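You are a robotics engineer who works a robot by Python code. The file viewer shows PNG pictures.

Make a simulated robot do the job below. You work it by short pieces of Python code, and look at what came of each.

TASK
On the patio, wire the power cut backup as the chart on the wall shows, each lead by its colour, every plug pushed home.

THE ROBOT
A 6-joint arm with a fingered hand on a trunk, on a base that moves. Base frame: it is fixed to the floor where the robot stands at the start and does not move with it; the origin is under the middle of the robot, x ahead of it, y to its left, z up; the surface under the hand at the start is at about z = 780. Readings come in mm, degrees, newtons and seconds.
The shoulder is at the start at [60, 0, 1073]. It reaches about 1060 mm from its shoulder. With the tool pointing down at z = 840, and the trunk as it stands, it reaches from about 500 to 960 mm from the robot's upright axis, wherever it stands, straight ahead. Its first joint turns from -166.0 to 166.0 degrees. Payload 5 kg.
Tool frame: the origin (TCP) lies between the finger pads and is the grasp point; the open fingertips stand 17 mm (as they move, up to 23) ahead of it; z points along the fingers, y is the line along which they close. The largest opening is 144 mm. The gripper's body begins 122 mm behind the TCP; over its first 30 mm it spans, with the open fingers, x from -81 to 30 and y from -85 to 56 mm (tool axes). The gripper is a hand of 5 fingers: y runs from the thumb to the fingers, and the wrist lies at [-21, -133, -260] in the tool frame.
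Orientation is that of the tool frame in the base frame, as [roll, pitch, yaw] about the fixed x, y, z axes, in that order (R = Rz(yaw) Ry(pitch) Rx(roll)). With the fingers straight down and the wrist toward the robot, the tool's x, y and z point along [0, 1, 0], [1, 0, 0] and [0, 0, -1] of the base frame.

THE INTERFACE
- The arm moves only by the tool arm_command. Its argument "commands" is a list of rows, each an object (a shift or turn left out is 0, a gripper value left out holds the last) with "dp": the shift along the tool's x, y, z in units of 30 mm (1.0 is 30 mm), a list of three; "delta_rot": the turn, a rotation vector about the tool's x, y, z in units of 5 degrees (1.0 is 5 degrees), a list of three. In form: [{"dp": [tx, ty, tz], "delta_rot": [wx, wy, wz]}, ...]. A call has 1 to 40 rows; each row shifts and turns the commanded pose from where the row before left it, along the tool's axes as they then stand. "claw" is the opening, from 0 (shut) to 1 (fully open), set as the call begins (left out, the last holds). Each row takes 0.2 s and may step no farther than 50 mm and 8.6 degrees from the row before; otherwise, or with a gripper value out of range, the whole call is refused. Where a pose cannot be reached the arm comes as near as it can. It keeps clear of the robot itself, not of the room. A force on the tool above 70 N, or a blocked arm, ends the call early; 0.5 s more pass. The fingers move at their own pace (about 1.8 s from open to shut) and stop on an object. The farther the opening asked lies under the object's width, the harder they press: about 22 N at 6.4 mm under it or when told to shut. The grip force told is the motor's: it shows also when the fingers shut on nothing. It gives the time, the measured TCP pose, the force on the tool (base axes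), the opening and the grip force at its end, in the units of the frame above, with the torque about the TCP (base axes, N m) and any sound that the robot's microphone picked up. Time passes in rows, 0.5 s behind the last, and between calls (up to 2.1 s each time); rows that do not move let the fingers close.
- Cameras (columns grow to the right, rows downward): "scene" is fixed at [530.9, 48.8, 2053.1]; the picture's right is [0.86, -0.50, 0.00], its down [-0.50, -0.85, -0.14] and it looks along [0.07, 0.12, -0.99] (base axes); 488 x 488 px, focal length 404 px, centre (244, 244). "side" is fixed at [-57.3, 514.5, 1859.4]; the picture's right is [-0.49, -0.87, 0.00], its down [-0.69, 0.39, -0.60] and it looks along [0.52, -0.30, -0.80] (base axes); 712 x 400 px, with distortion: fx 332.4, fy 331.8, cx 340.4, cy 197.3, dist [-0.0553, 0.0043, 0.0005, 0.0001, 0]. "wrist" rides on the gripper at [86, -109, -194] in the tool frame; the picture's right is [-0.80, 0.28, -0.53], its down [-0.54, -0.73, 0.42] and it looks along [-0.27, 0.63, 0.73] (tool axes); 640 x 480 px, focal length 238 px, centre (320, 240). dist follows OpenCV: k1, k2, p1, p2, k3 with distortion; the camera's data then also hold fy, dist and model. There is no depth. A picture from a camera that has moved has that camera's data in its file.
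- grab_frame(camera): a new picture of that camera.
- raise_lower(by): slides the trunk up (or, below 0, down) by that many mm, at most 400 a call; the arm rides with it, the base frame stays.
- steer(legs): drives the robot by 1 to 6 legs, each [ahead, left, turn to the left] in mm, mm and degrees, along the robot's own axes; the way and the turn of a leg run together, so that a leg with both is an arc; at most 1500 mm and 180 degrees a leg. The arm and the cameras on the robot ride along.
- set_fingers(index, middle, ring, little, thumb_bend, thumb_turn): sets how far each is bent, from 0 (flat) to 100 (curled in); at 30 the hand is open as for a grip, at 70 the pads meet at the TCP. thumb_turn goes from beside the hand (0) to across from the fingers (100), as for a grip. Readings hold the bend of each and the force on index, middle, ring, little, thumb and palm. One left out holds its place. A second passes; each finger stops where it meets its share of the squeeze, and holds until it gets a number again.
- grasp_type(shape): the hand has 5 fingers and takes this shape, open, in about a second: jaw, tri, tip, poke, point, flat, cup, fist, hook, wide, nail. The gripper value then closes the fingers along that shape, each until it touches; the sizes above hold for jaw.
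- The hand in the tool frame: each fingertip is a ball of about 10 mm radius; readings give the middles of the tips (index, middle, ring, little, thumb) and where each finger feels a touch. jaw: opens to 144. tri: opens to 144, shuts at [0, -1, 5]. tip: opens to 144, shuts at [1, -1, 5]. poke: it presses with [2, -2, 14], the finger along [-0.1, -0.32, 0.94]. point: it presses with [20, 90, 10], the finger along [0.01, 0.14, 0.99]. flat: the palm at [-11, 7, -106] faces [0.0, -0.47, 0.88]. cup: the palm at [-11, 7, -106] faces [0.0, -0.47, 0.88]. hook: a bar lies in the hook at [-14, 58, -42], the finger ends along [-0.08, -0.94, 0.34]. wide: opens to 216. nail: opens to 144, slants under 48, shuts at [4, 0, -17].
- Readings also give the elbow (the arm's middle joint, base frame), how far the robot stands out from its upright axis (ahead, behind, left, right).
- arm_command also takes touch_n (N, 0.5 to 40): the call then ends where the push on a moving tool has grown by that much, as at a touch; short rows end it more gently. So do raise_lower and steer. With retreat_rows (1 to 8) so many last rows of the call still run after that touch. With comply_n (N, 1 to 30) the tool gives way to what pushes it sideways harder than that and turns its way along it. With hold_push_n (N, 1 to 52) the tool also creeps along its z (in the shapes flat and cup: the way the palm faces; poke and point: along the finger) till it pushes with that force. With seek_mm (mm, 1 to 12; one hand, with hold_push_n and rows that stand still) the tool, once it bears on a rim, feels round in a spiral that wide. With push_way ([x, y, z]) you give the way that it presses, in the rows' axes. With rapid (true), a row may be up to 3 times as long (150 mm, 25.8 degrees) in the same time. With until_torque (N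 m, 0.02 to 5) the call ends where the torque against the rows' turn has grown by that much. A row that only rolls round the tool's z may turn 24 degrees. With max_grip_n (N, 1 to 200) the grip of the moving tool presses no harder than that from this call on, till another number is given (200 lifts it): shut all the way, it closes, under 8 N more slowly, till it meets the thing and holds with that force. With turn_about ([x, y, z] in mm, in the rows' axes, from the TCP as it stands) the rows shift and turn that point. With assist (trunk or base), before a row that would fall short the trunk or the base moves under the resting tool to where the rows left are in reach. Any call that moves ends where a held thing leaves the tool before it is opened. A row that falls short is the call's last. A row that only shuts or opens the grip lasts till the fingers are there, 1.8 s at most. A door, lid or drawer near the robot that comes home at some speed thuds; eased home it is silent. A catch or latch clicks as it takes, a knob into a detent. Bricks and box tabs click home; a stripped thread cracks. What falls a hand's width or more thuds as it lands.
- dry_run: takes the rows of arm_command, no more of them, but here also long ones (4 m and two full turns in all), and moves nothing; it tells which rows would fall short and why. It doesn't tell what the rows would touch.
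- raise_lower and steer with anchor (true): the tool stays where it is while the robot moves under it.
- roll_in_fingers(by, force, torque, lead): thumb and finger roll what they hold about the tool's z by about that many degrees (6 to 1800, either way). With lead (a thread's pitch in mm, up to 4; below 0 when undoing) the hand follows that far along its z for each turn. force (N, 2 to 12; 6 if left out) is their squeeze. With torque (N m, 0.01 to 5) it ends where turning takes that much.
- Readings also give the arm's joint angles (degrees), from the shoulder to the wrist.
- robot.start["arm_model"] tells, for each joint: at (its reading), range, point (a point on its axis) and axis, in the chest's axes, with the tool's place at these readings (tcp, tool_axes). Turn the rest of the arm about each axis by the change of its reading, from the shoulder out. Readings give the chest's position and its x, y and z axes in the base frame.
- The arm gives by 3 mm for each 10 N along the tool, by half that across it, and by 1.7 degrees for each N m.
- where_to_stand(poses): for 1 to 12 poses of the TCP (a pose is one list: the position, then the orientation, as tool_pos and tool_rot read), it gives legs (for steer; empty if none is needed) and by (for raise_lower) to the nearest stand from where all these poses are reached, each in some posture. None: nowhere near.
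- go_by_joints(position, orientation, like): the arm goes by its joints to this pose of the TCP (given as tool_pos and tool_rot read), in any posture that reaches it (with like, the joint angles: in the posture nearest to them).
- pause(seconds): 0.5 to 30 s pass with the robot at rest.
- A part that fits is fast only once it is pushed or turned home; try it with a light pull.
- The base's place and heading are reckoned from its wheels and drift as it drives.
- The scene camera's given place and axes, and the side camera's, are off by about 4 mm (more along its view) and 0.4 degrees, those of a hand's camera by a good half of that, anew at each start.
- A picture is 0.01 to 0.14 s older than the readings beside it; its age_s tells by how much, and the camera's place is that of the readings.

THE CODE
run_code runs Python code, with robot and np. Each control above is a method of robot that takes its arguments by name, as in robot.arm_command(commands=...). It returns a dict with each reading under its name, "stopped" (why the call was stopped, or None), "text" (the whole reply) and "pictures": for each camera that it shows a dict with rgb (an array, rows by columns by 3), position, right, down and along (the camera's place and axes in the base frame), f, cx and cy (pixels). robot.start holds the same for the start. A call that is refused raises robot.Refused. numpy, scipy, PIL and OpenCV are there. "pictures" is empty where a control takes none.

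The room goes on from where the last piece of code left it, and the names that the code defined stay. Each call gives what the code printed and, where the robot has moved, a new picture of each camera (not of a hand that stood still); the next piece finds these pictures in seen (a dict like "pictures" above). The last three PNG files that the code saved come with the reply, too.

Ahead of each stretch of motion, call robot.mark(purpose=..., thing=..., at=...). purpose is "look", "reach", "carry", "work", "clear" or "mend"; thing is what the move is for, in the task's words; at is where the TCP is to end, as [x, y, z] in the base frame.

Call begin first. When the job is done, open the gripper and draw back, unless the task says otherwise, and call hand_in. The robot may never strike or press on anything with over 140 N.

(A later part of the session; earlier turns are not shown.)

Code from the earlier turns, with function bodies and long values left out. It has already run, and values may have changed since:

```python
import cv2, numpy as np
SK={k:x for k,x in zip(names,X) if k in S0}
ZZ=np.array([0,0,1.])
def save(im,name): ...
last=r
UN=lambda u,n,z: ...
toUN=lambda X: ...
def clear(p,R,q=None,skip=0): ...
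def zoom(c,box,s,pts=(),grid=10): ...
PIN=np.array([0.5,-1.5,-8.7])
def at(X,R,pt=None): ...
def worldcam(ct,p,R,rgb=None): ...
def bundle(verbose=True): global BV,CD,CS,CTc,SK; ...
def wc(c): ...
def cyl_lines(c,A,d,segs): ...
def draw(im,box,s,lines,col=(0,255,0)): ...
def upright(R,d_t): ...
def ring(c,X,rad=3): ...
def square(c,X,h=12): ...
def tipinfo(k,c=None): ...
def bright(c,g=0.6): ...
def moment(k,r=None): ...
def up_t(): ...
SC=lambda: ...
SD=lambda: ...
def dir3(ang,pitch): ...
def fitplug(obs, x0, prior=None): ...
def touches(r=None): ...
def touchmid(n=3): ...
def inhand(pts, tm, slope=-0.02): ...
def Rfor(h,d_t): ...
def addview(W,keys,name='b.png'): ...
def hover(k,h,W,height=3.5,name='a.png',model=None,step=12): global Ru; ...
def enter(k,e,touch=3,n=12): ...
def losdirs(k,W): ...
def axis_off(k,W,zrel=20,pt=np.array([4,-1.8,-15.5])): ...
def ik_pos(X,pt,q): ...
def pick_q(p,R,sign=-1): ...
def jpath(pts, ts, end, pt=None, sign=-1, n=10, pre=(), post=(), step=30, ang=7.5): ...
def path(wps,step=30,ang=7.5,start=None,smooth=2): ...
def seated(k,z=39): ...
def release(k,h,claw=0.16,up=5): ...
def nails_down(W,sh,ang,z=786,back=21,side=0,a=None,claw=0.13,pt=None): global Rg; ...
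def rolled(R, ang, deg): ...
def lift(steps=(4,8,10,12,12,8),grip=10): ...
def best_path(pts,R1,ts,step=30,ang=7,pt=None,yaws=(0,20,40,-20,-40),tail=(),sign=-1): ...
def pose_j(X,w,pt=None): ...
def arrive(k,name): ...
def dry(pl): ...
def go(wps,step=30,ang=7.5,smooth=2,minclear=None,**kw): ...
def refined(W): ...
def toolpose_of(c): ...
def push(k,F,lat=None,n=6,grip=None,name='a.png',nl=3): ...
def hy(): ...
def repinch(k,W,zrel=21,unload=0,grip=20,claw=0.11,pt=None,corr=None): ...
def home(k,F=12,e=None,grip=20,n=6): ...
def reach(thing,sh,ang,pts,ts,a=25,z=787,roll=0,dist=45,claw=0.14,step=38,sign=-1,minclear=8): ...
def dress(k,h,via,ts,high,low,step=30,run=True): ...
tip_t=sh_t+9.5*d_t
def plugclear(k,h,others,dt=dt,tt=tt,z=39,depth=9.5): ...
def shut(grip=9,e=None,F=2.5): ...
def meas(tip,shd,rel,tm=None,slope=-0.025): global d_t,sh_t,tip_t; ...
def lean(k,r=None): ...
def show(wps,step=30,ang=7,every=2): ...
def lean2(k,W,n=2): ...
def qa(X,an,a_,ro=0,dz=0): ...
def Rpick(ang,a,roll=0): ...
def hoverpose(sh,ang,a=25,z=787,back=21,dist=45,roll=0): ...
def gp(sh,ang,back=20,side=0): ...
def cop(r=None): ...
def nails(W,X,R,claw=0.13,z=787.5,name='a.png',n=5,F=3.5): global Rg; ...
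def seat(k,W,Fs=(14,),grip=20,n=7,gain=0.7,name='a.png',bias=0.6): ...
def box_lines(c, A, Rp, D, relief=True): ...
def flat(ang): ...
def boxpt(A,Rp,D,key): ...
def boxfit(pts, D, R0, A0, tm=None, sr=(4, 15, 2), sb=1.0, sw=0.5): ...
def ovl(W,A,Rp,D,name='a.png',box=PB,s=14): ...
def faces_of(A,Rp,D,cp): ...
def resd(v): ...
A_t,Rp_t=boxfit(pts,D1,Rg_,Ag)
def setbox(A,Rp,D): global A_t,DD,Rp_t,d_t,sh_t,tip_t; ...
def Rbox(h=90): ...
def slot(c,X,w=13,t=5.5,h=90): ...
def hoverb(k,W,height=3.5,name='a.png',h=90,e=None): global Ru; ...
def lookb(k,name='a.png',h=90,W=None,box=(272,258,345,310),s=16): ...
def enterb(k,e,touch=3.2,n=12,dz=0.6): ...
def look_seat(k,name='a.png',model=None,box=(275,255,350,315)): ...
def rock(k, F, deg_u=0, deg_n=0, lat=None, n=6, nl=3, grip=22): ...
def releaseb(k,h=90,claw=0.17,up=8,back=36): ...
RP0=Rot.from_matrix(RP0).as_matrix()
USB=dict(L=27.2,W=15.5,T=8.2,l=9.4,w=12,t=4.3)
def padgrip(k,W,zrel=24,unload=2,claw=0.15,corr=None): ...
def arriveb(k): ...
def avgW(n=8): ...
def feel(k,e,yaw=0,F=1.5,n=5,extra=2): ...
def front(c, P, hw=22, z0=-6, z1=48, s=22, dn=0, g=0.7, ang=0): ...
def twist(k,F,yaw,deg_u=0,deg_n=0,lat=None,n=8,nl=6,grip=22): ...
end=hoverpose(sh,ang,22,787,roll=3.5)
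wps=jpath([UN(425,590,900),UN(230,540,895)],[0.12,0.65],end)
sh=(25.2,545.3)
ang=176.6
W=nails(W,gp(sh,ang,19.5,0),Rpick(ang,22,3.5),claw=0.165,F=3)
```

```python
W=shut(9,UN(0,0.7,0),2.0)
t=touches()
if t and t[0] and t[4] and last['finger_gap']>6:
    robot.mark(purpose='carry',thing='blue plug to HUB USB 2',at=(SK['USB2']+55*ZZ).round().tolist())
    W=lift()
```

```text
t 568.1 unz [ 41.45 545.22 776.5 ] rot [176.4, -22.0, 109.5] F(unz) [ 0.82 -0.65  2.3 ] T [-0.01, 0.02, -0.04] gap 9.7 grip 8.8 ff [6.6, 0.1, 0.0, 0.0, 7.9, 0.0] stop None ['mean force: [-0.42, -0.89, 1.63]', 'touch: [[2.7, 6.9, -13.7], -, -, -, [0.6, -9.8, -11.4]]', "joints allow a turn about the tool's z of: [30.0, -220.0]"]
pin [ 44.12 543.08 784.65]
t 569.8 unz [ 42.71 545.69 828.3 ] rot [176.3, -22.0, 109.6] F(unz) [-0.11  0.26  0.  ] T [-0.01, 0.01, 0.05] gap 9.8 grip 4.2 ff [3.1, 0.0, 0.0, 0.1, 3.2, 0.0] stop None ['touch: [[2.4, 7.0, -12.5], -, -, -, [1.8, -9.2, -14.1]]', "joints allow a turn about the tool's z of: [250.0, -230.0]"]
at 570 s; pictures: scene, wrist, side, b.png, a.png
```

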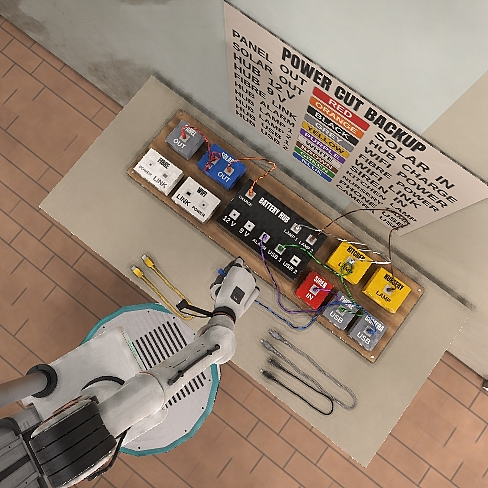

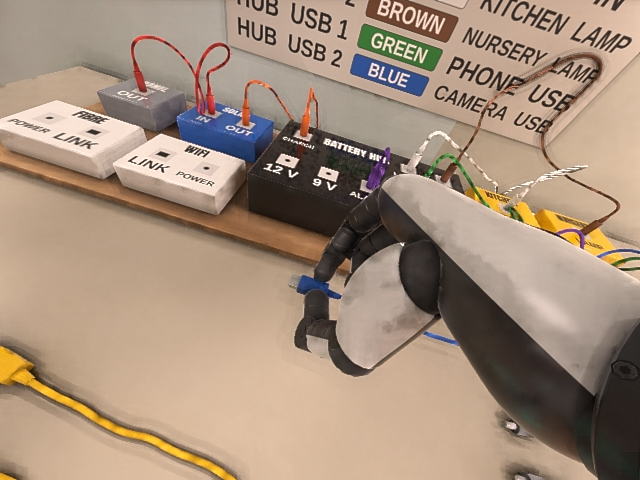

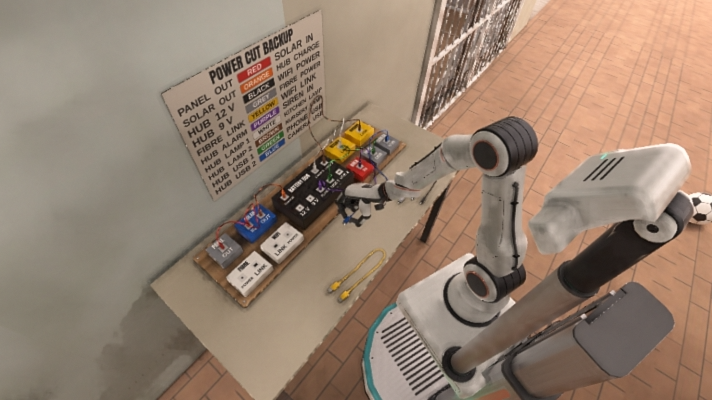

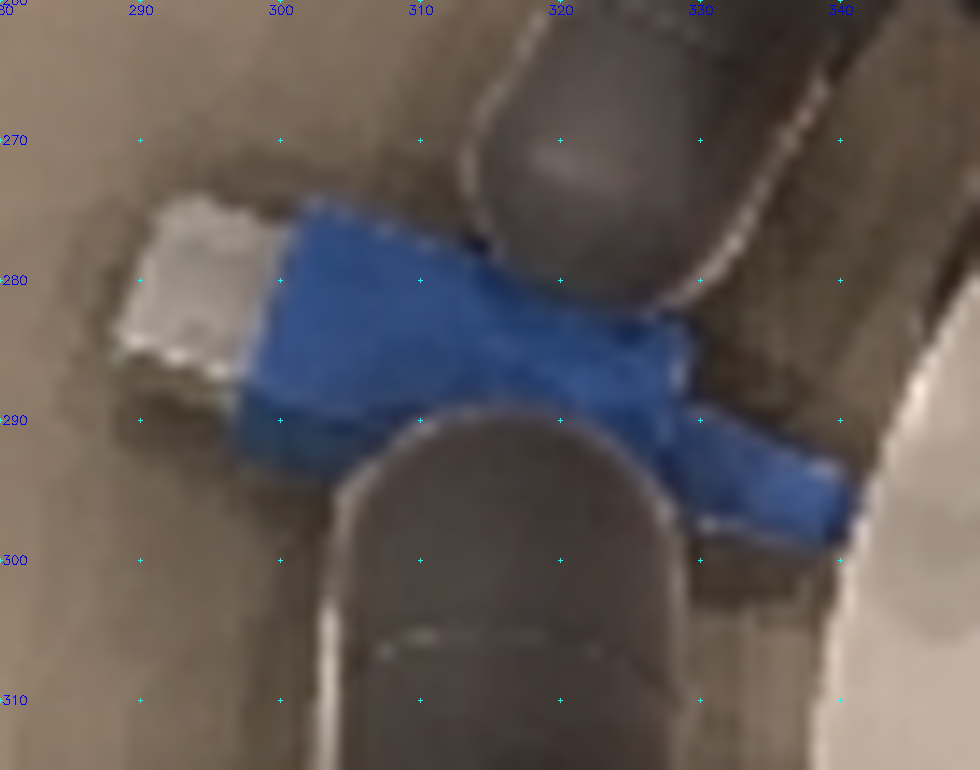

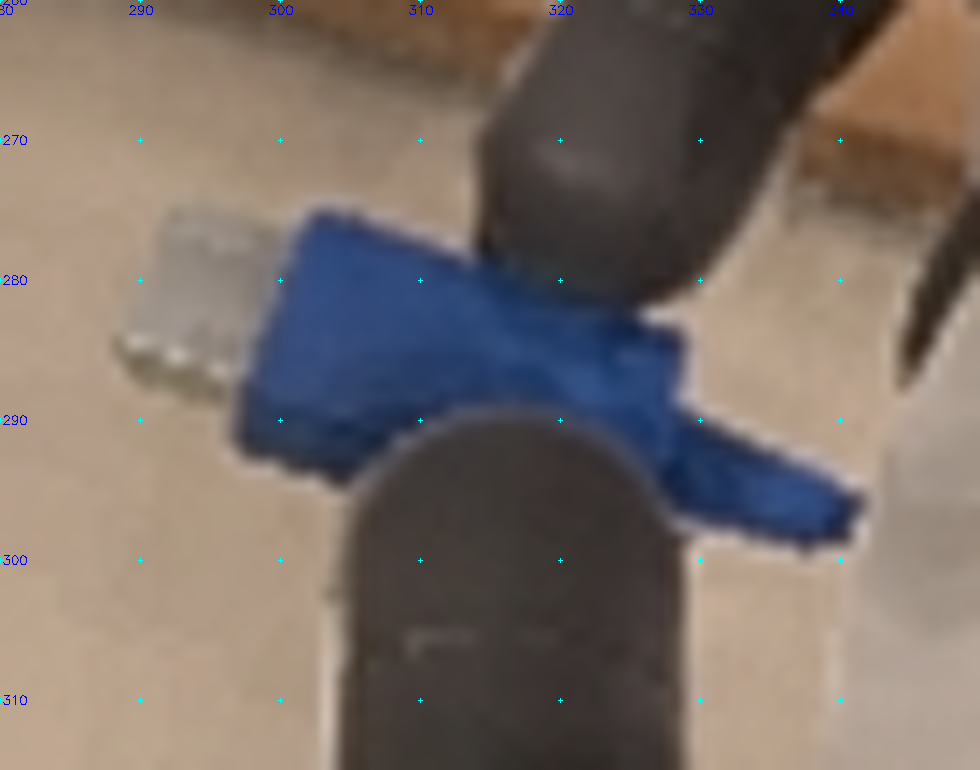

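```python
k='USB2'
pts=[(('tip',-1,1),(292.3,274.5)),(('tip',1,1),(288.2,284.4)),(('front',-1,1),(302.0,274.6)),(('front',1,1),(297.3,288.0)),(('front',1,-1),(296.5,292.2)),(('rear',-1,1),(329.3,283.6)),(('rel',0,0),(341.3,296.8))]
setbox(*boxfit(pts,USB,RP0,A_t,tm=touchmid(2),sr=(5,6,3)),USB); ovl(W,A_t,Rp_t,USB)
Ri=Rbox(90); z=toUN(Ri[:,2]); print('fingers',np.degrees(np.arctan2(z[1],z[0])),np.degrees(np.arcsin(z[2])))
endp=at(SK[k]+UN(-1.2,0,0)+35*ZZ,Ri,tip_t)
topp=at(UN(180,745,1130),Ri)
wps=jpath([UN(55,560,900),UN(110,650,1070)],[0.12,0.6],topp,post=[at(UN(190,712,1020),Ri),endp])
show(wps,34,7,1)
```

```text
A [18.72 -2.77 -3.29] d [ 0.9  -0.02  0.44] pitch 26.2 w [ 0.03 -0.99 -0.1 ] drot [2.77 3.27 0.87] sig [0.37 0.49 0.84 2.26 1.92 1.16] grip in plug [-19.39  -0.98   1.32] 
res [ 0.37 -0.36 -0.24  0.08  1.49  0.19  0.29 -0.24  0.35  1.26  1.94 -0.86 -3.7  -1.39 -1.96  1.32  0.55  0.55  0.29]
fingers 96.27294888930801 -26.163113110533295
[ 45. 544. 836.] plug [-1.    0.04 -0.07] fingers 168 -68 [ -1.  17. 136. -64. -35.  78.] (44.9, 11)
[ 47. 546. 845.] plug [-1.    0.03 -0.09] fingers 165 -68 [ -0.  16. 136. -64. -36.  77.] (47.8, 9)
[ 50. 552. 867.] plug [-0.99 -0.02 -0.12] fingers 157 -69 [  0.  13. 137. -64. -38.  75.] (49.3, 11)
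[ 55. 560. 894.] plug [-0.98 -0.08 -0.18] fingers 146 -69 [  1.  10. 137. -65. -41.  72.] (64.7, 11)
[ 61. 569. 918.] plug [-0.96 -0.13 -0.24] fingers 136 -69 [  2.   9. 136. -66. -44.  69.] (84.8, 11)
[ 67. 579. 936.] plug [-0.94 -0.17 -0.31] fingers 127 -68 [  3.   8. 134. -67. -46.  66.] (92.8, 11)
[ 73. 590. 956.] plug [-0.9  -0.21 -0.38] fingers 118 -67 [  4.   7. 132. -68. -49.  63.] (107.7, 11)
[ 80. 601. 977.] plug [-0.86 -0.24 -0.45] fingers 111 -64 [  5.   7. 130. -69. -52.  60.] (120.6, 0)
[ 86. 611. 997.] plug [-0.81 -0.27 -0.53] fingers 105 -61 [  5.   6. 128. -70. -55.  57.] (130.3, 0)
[  93.  622. 1017.] plug [-0.75 -0.28 -0.6 ] fingers 101 -58 [  6.   6. 126. -71. -58.  54.] (142.0, 1)
[  99.  632. 1037.] plug [-0.68 -0.28 -0.67] fingers 97 -55 [  7.   7. 123. -72. -61.  51.] (152.9, 1)
[ 106.  643. 1056.] plug [-0.61 -0.27 -0.74] fingers 95 -51 [  7.   7. 120. -73. -64.  48.] (164.2, 1)
[ 114.  655. 1072.] plug [-0.54 -0.26 -0.8 ] fingers 93 -48 [  8.   8. 117. -74. -67.  45.] (172.5, 5)
[ 123.  667. 1081.] plug [-0.47 -0.25 -0.85] fingers 93 -45 [  8.  10. 114. -74. -69.  42.] (177.8, 5)
[ 133.  682. 1090.] plug [-0.38 -0.22 -0.9 ] fingers 93 -42 [  9.  13. 109. -75. -73.  39.] (185.2, 1)
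[ 144.  696. 1099.] plug [-0.3  -0.19 -0.94] fingers 93 -38 [ 10.  15. 105. -76. -76.  35.] (193.3, 1)
[ 154.  710. 1108.] plug [-0.21 -0.15 -0.97] fingers 93 -35 [ 10.  18. 100. -77. -79.  32.] (198.2, 11)
[ 164.  724. 1117.] plug [-0.13 -0.09 -0.99] fingers 94 -31 [ 11.  21.  95. -78. -82.  29.] (190.8, 11)
[ 174.  736. 1123.] plug [-0.05 -0.04 -1.  ] fingers 95 -28 [ 11.  23.  91. -79. -84.  26.] (184.1, 10)
[ 181.  739. 1113.] plug [-0.01 -0.01 -1.  ] fingers 96 -26 [ 11.  25.  90. -79. -86.  22.] (183.1, 1)
[ 184.  731. 1084.] plug [ 0.  0. -1.] fingers 96 -26 [ 12.  26.  92. -78. -86.  17.] (181.5, 0)
[ 187.  722. 1052.] plug [ 0.  0. -1.] fingers 96 -26 [ 13.  28.  95. -78. -85.  13.] (149.9, 0)
[ 189.  715. 1023.] plug [ 0.  0. -1.] fingers 96 -26 [ 13.  29.  97. -77. -85.   9.] (122.1, 2)
[190. 711. 990.] plug [ 0.  0. -1.] fingers 96 -26 [ 14.  32.  99. -76. -84.   4.] (89.9, 2)
[189. 709. 956.] plug [ 0.  0. -1.] fingers 96 -26 [ 14.  35. 100. -75. -83.   0.] (57.6, 2)
[189. 708. 930.] plug [ 0.  0. -1.] fingers 96 -26 [ 14.  37. 100. -74. -83.  -3.] (34.0, 2)
[189. 707. 920.] plug [ 0.  0. -1.] fingers 96 -26 [ 14.  38. 100. -74. -83.  -4.] (26.4, 2)
rows 26 ik True margin 10 jump 5 |j6|min 35 clear (26.4, 2) end [ 14.  38. 100. -74. -83.  -4.]
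at 570 s; pictures: a.png
```

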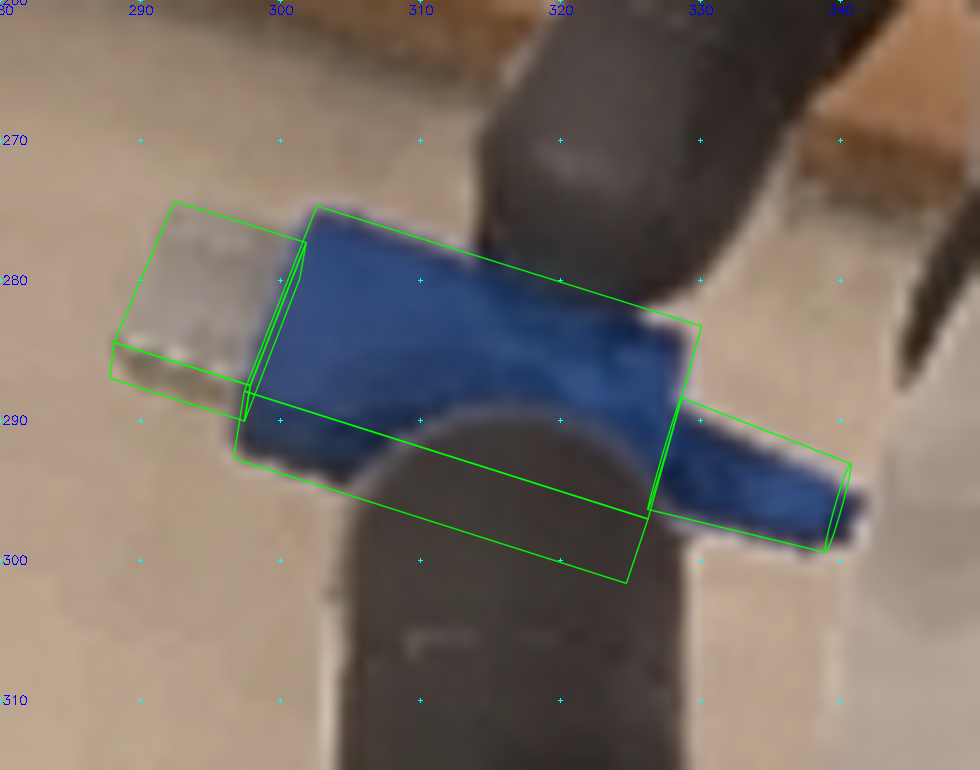

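```python
robot.mark(purpose='carry',thing='blue plug to HUB USB 2',at=endp[0].round().tolist())
r=go(wps,step=34,ang=7,minclear=15,claw=0.0,max_grip_n=10)
W=arriveb(k)
```

```text
rows 26 ik True margin 10 jump 5 |j6|min 35 clear (26.4, 2) end [ 14.  38. 100. -74. -83.  -4.]
t 575.5 unz [186.47 716.05 919.  ] rot [177.5, 63.8, -154.8] F(unz) [-0.08  0.35 -0.3 ] T [0.01, 0.02, 0.01] gap 7.6 grip 4.6 ff [4.6, 0.1, 0.0, 0.1, 5.2, 0.0] stop None ['touch: [[-0.8, 6.3, -7.8], -, -, -, [-1.4, -10.3, -8.0]]', "joints allow a turn about the tool's z of: [220.0, -100.0]"]
at 575 s; pictures: scene, wrist, side, a.png, c.png, b.png
```

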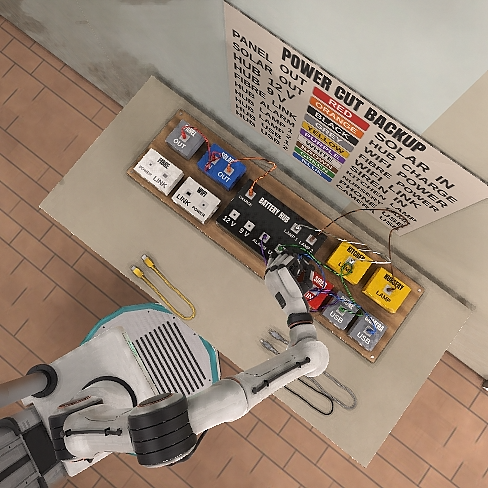

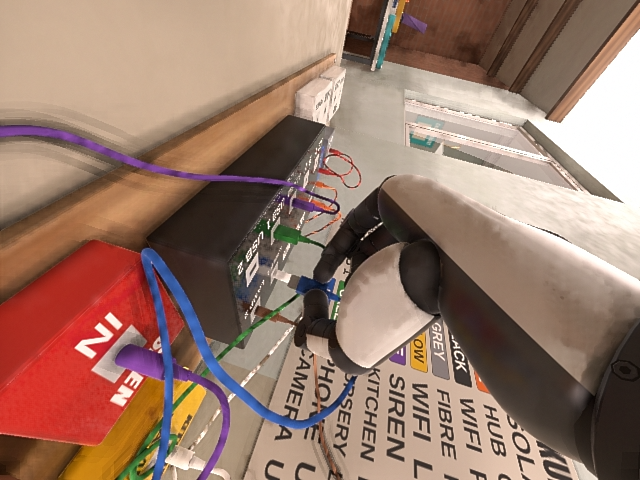

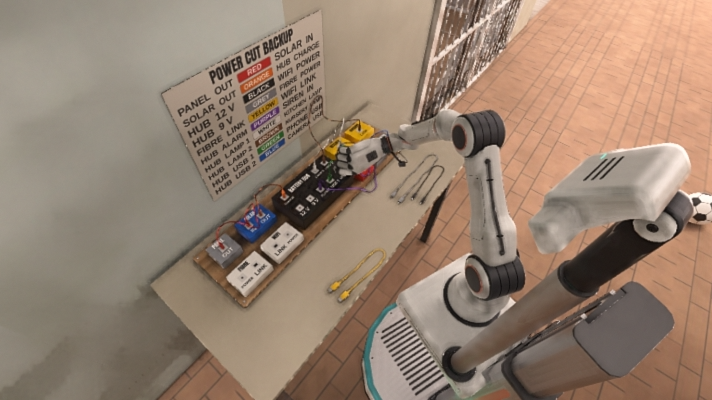

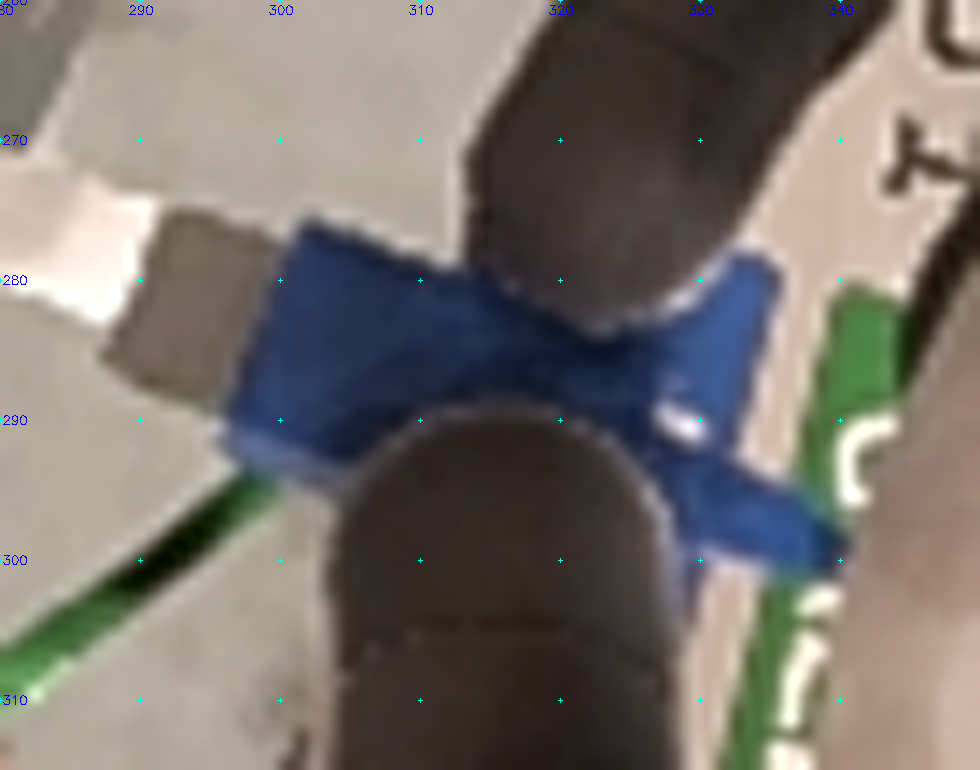

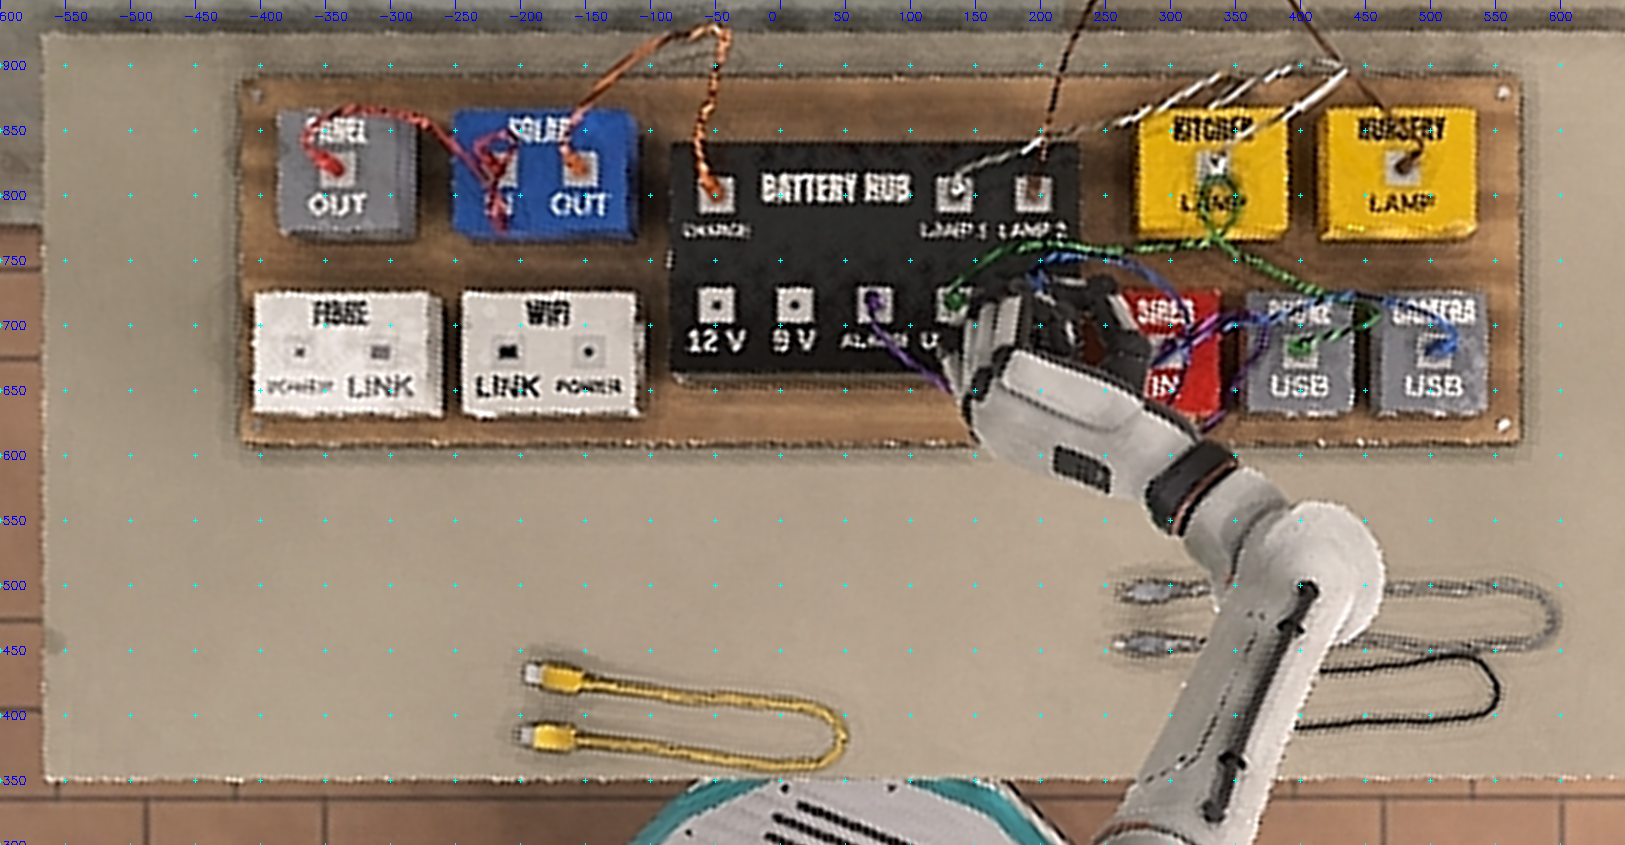

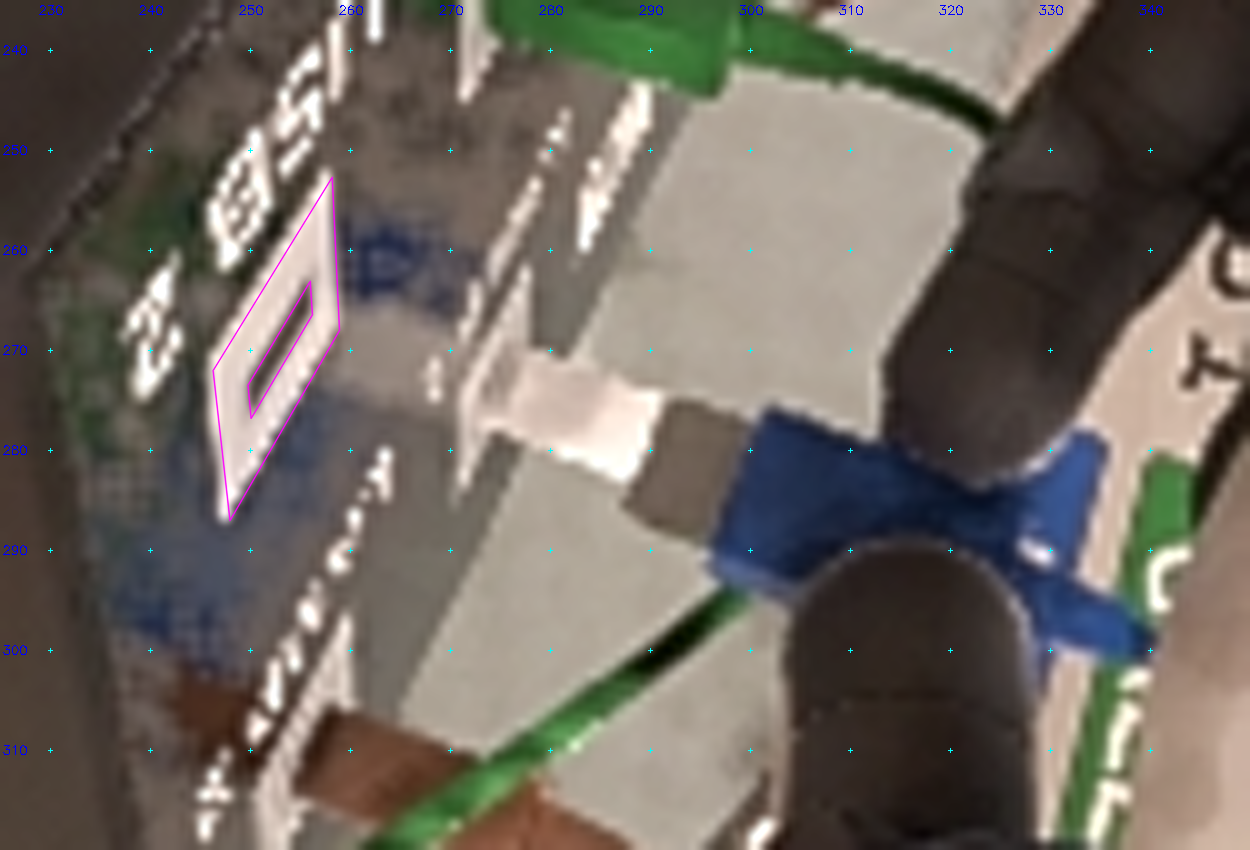

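```python
Wa=avgW(10); save(zoom(bright(Wa,.65),(282,266,345,306),22),'a.png')
pts=[(('tip',-1,1),(292.2,274.5)),(('tip',1,-1),(287.0,285.5)),(('front',-1,1),(301.9,275.3)),(('front',1,1),(296.1,289.8)),(('front',1,-1),(295.6,292.2)),(('rel',0,0),(340,299.6))]
A,Rp=boxfit(pts,USB,RP0,A_t,tm=touchmid(1),sr=(15,6,3))
im=zoom(bright(Wa,.65),(282,266,345,306),22); draw(im,(282,266,345,306),22,box_lines(CTc,A,Rp,USB)); save(im,'b.png')
```

```text
A [18.31 -2.02 -1.2 ] d [0.92 0.03 0.4 ] pitch 23.6 w [-0.04 -0.99  0.16] drot [-12.24   0.76  -1.78] sig [0.4  0.54 1.   3.14 2.32 1.08] grip in plug [-20.45  -0.38  -1.73] 
res [ 0.93 -1.63  1.24  2.66  1.56 -0.56  0.3   0.27  0.86  0.7  -4.72 -1.59 -0.76 -1.73 -0.82  0.13 -0.59]
at 575 s; pictures: a.png, b.png
```

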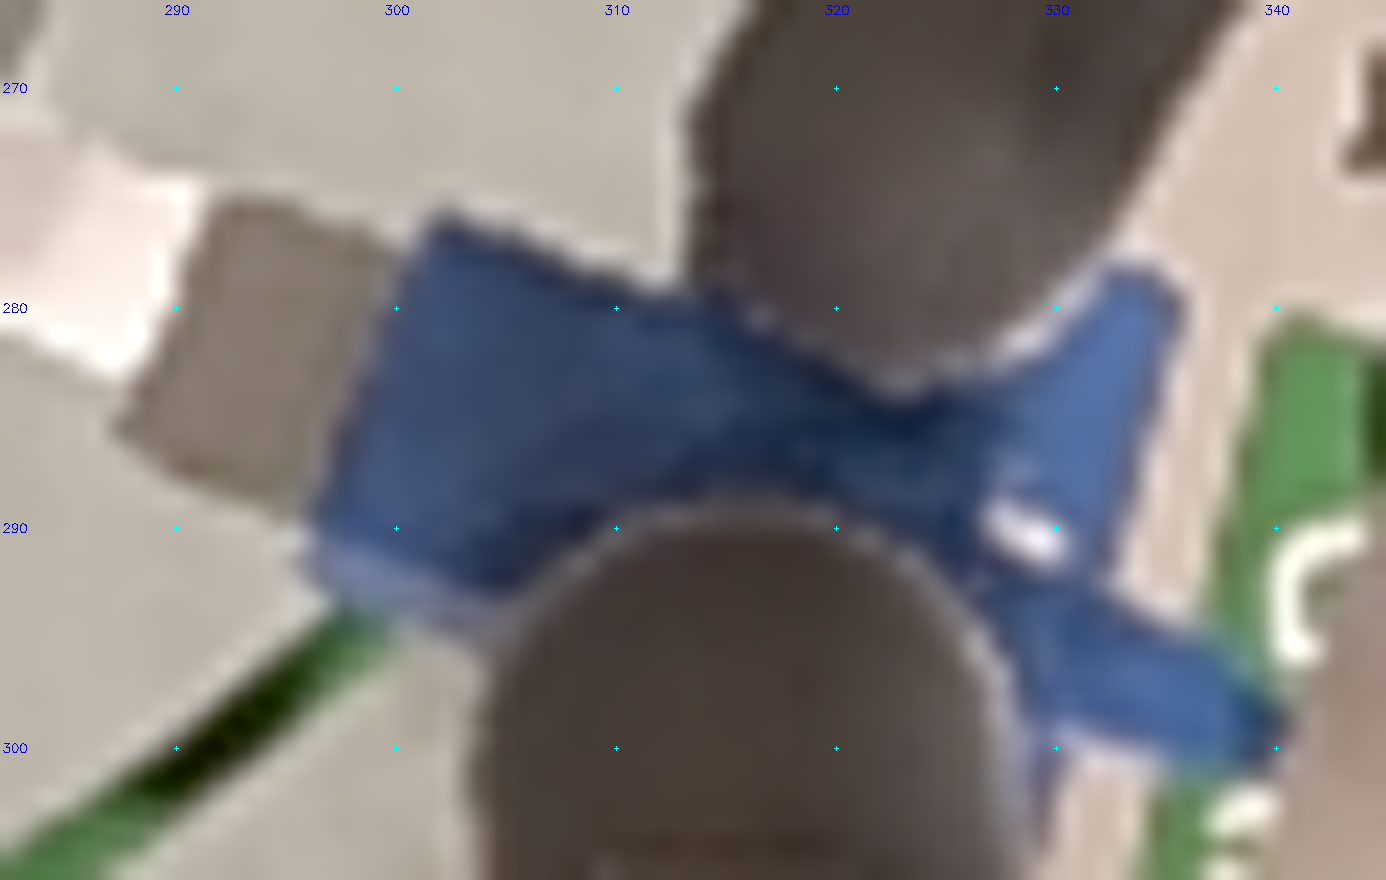

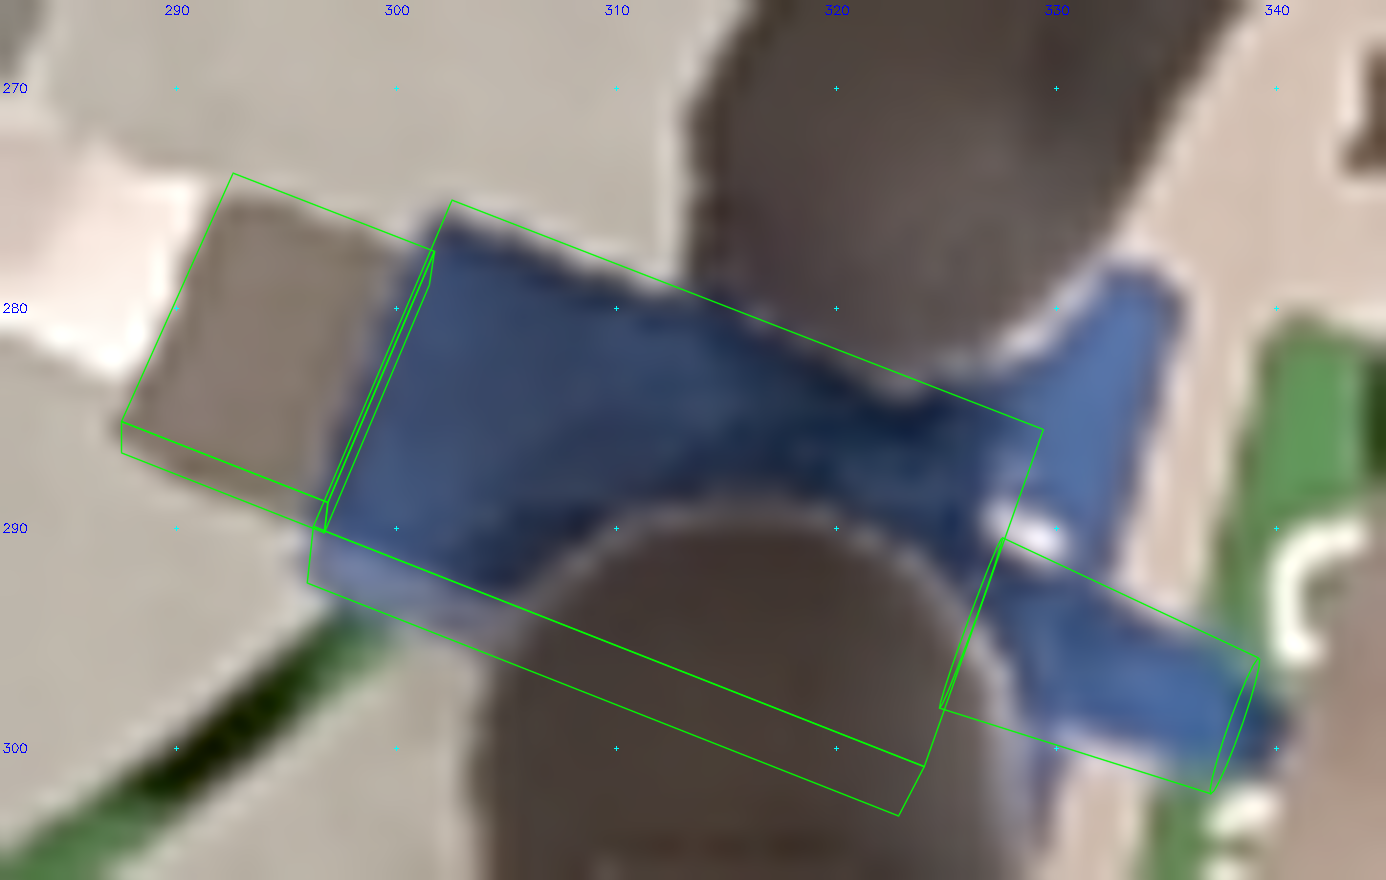

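```python
pts=[(('tip',-1,1),(292.2,274.4)),(('tip',1,-1),(287.0,286.0)),(('front',-1,1),(301.9,275.3)),(('front',1,1),(296.1,289.6)),(('front',1,-1),(295.6,292.5)),(('rel',0,0),(338.6,299.2))]
setbox(*boxfit(pts,USB,RP0,A_t,tm=touchmid(1),sr=(8,4,3)),USB)
Ri=Rbox(90); z=toUN(Ri[:,2]); print('fingers',np.degrees(np.arctan2(z[1],z[0])),np.degrees(np.arcsin(z[2])))
p,R=at(SK[k]-9.4*ZZ,Ri,tip_t); print(clear(p,R,pick_q(p,R)))
W=hoverb(k,W,4,e=UN(-0.3,0,0))
```

```text
A [18.17 -1.74 -0.24] d [0.92 0.03 0.4 ] pitch 23.4 w [-0.01 -1.    0.08] drot [-7.6   0.49 -1.5 ] sig [0.38 0.51 0.94 2.96 2.08 1.06] grip in plug [-20.72  -0.22  -0.66] 
res [ 0.4  -0.84  0.56  1.73  1.04 -0.32  0.24 -0.32  0.05  0.43 -2.2  -0.8  -0.44 -0.66 -0.95  0.12 -0.5 ]
fingers 84.74080148837446 -23.426348499247144
(-4.6, 9)
rows 5 ik True margin 37 jump 6 |j6|min 73 clear (5.4, 9) end [ 12.  37. 110. -63. -73. -21.]
t 576.9 unz [189.4  711.23 887.7 ] rot [-176.2, 66.6, -159.6] F(unz) [-1.02 -0.13 -0.2 ] T [0.0, -0.04, -0.05] gap 7.2 grip 4.2 ff [4.6, 0.0, 0.0, 0.0, 5.4, 0.0] stop None ['touch: [[0.3, 6.1, -8.0], -, -, -, [-0.7, -9.8, -8.8]]', "joints allow a turn about the tool's z of: [240.0, -90.0]"]
tip-hole [ 0.09 -0.5   3.42] [ 0.  0. -1.] [ 1. -0.  0.]
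at 577 s; pictures: scene, wrist, side, b.png, a.png
```

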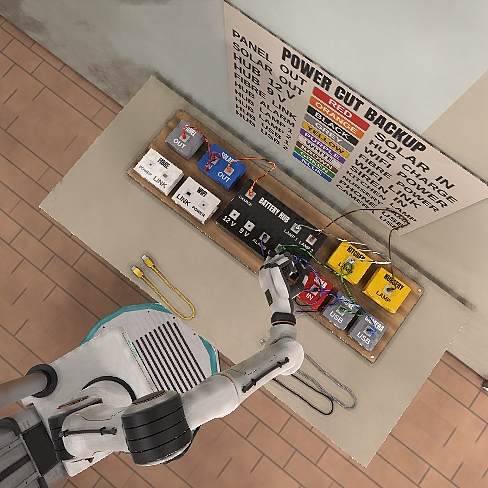

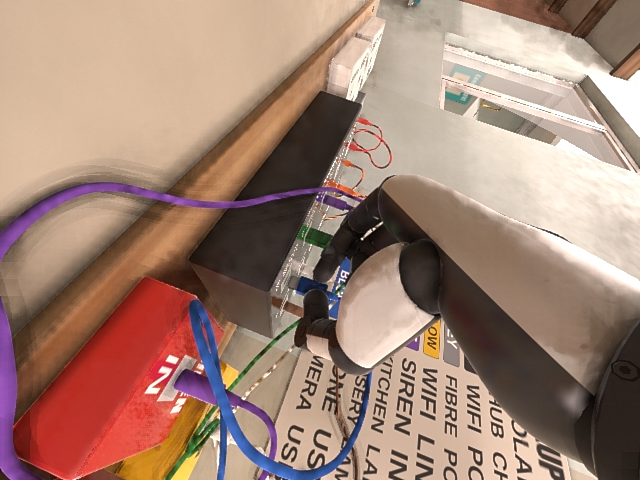

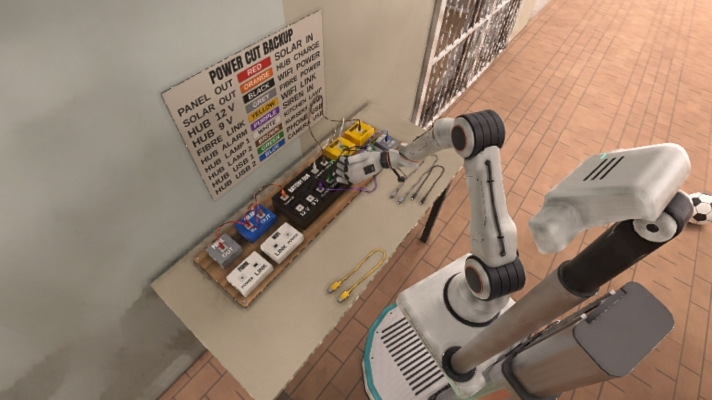

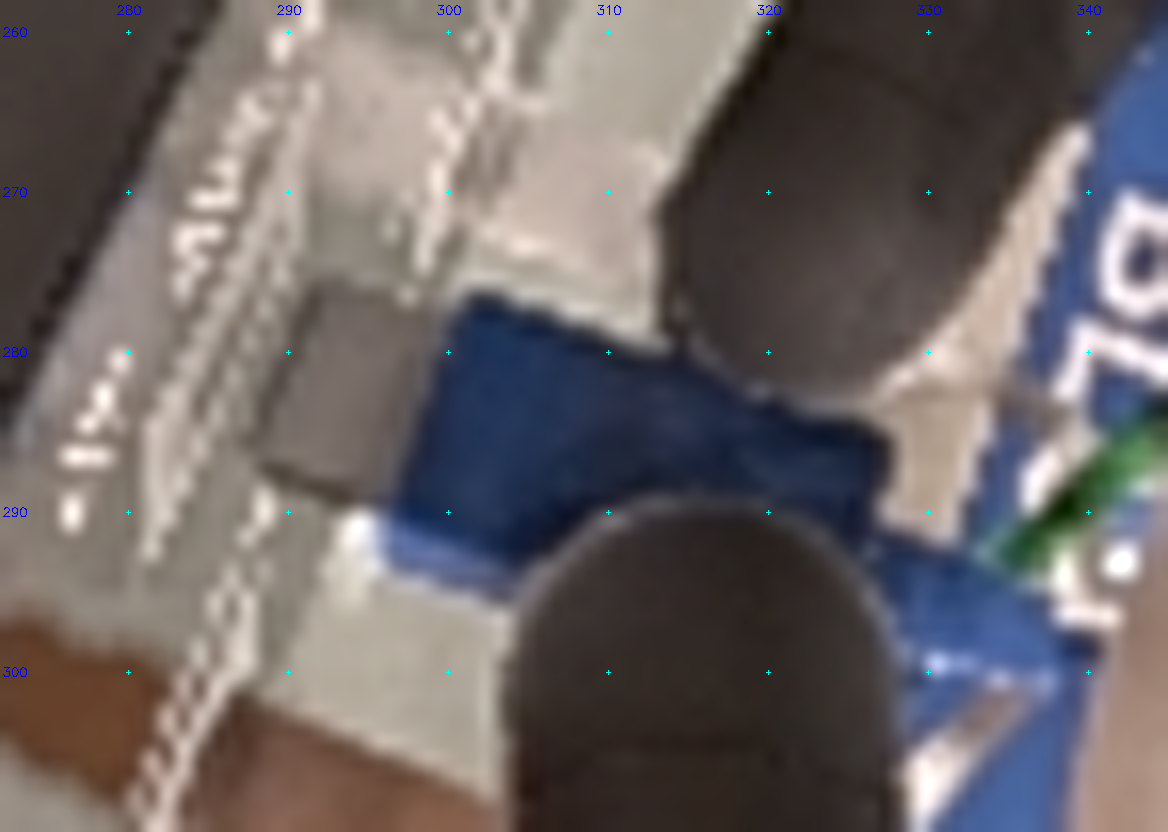

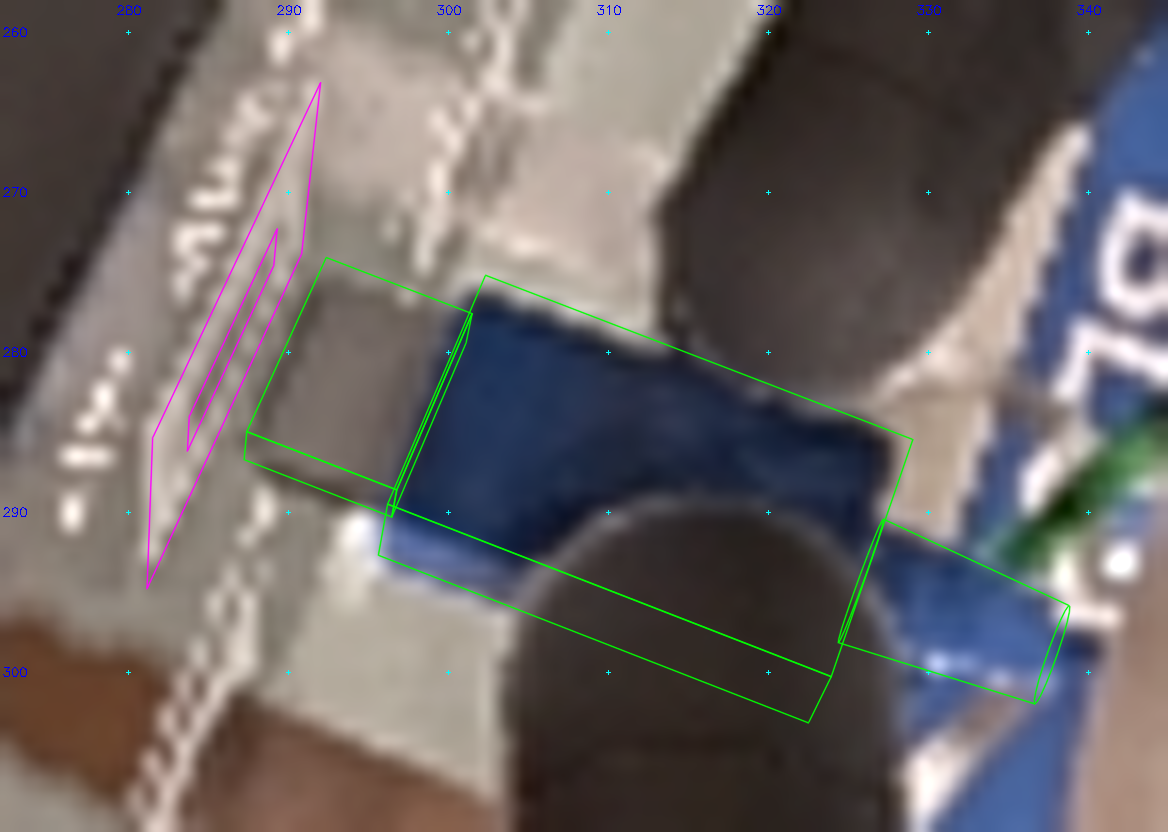

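```python
Wa=avgW(10); bx=(276,262,345,306)
im=zoom(bright(Wa,.7),bx,20); save(im,'a.png')
pts=[(('tip',-1,1),(291.9,275.3)),(('tip',1,-1),(287.3,287.0)),(('front',-1,1),(301.5,275.7)),(('front',1,1),(296.0,289.9)),(('front',1,-1),(295.7,293.1)),(('rear',-1,1),(328.0,285.0)),(('rel',0,0),(338.6,298.6))]
A,Rp=boxfit(pts,USB,RP0,A_t,tm=touchmid(2),sr=(8,5,2))
im=zoom(bright(Wa,.7),bx,20); draw(im,bx,20,box_lines(CTc,A,Rp,USB)); c=wc(Wa); draw(im,bx,20,[slot(c,SK[k],13,5.3,90),square(c,SK[k])],(255,0,255)); save(im,'b.png')
p,R=toolpose_of(Wa); print(toUN(p+R@(A+9.4*Rp[:,0])-SK[k]),toUN(R@Rp[:,0]),toUN(R@Rp[:,1]))
```

```text
A [17.77 -1.75  0.9 ] d [0.9  0.01 0.44] pitch 25.9 w [-0.01 -1.    0.05] drot [-5.75  2.89 -0.87] sig [0.36 0.47 0.85 2.91 1.95 1.01] grip in plug [-20.52  -0.13   0.1 ] 
res [ 0.11 -0.97 -0.43  1.42  0.83 -0.1  -0.07 -0.31 -0.15  0.55  1.75  0.13 -1.95 -0.89 -0.27  0.1  -0.72  0.58 -0.44]
[0.35 1.09 3.34] [ 0.02  0.04 -1.  ] [ 1.   -0.03  0.01]
at 577 s; pictures: a.png, b.png
```

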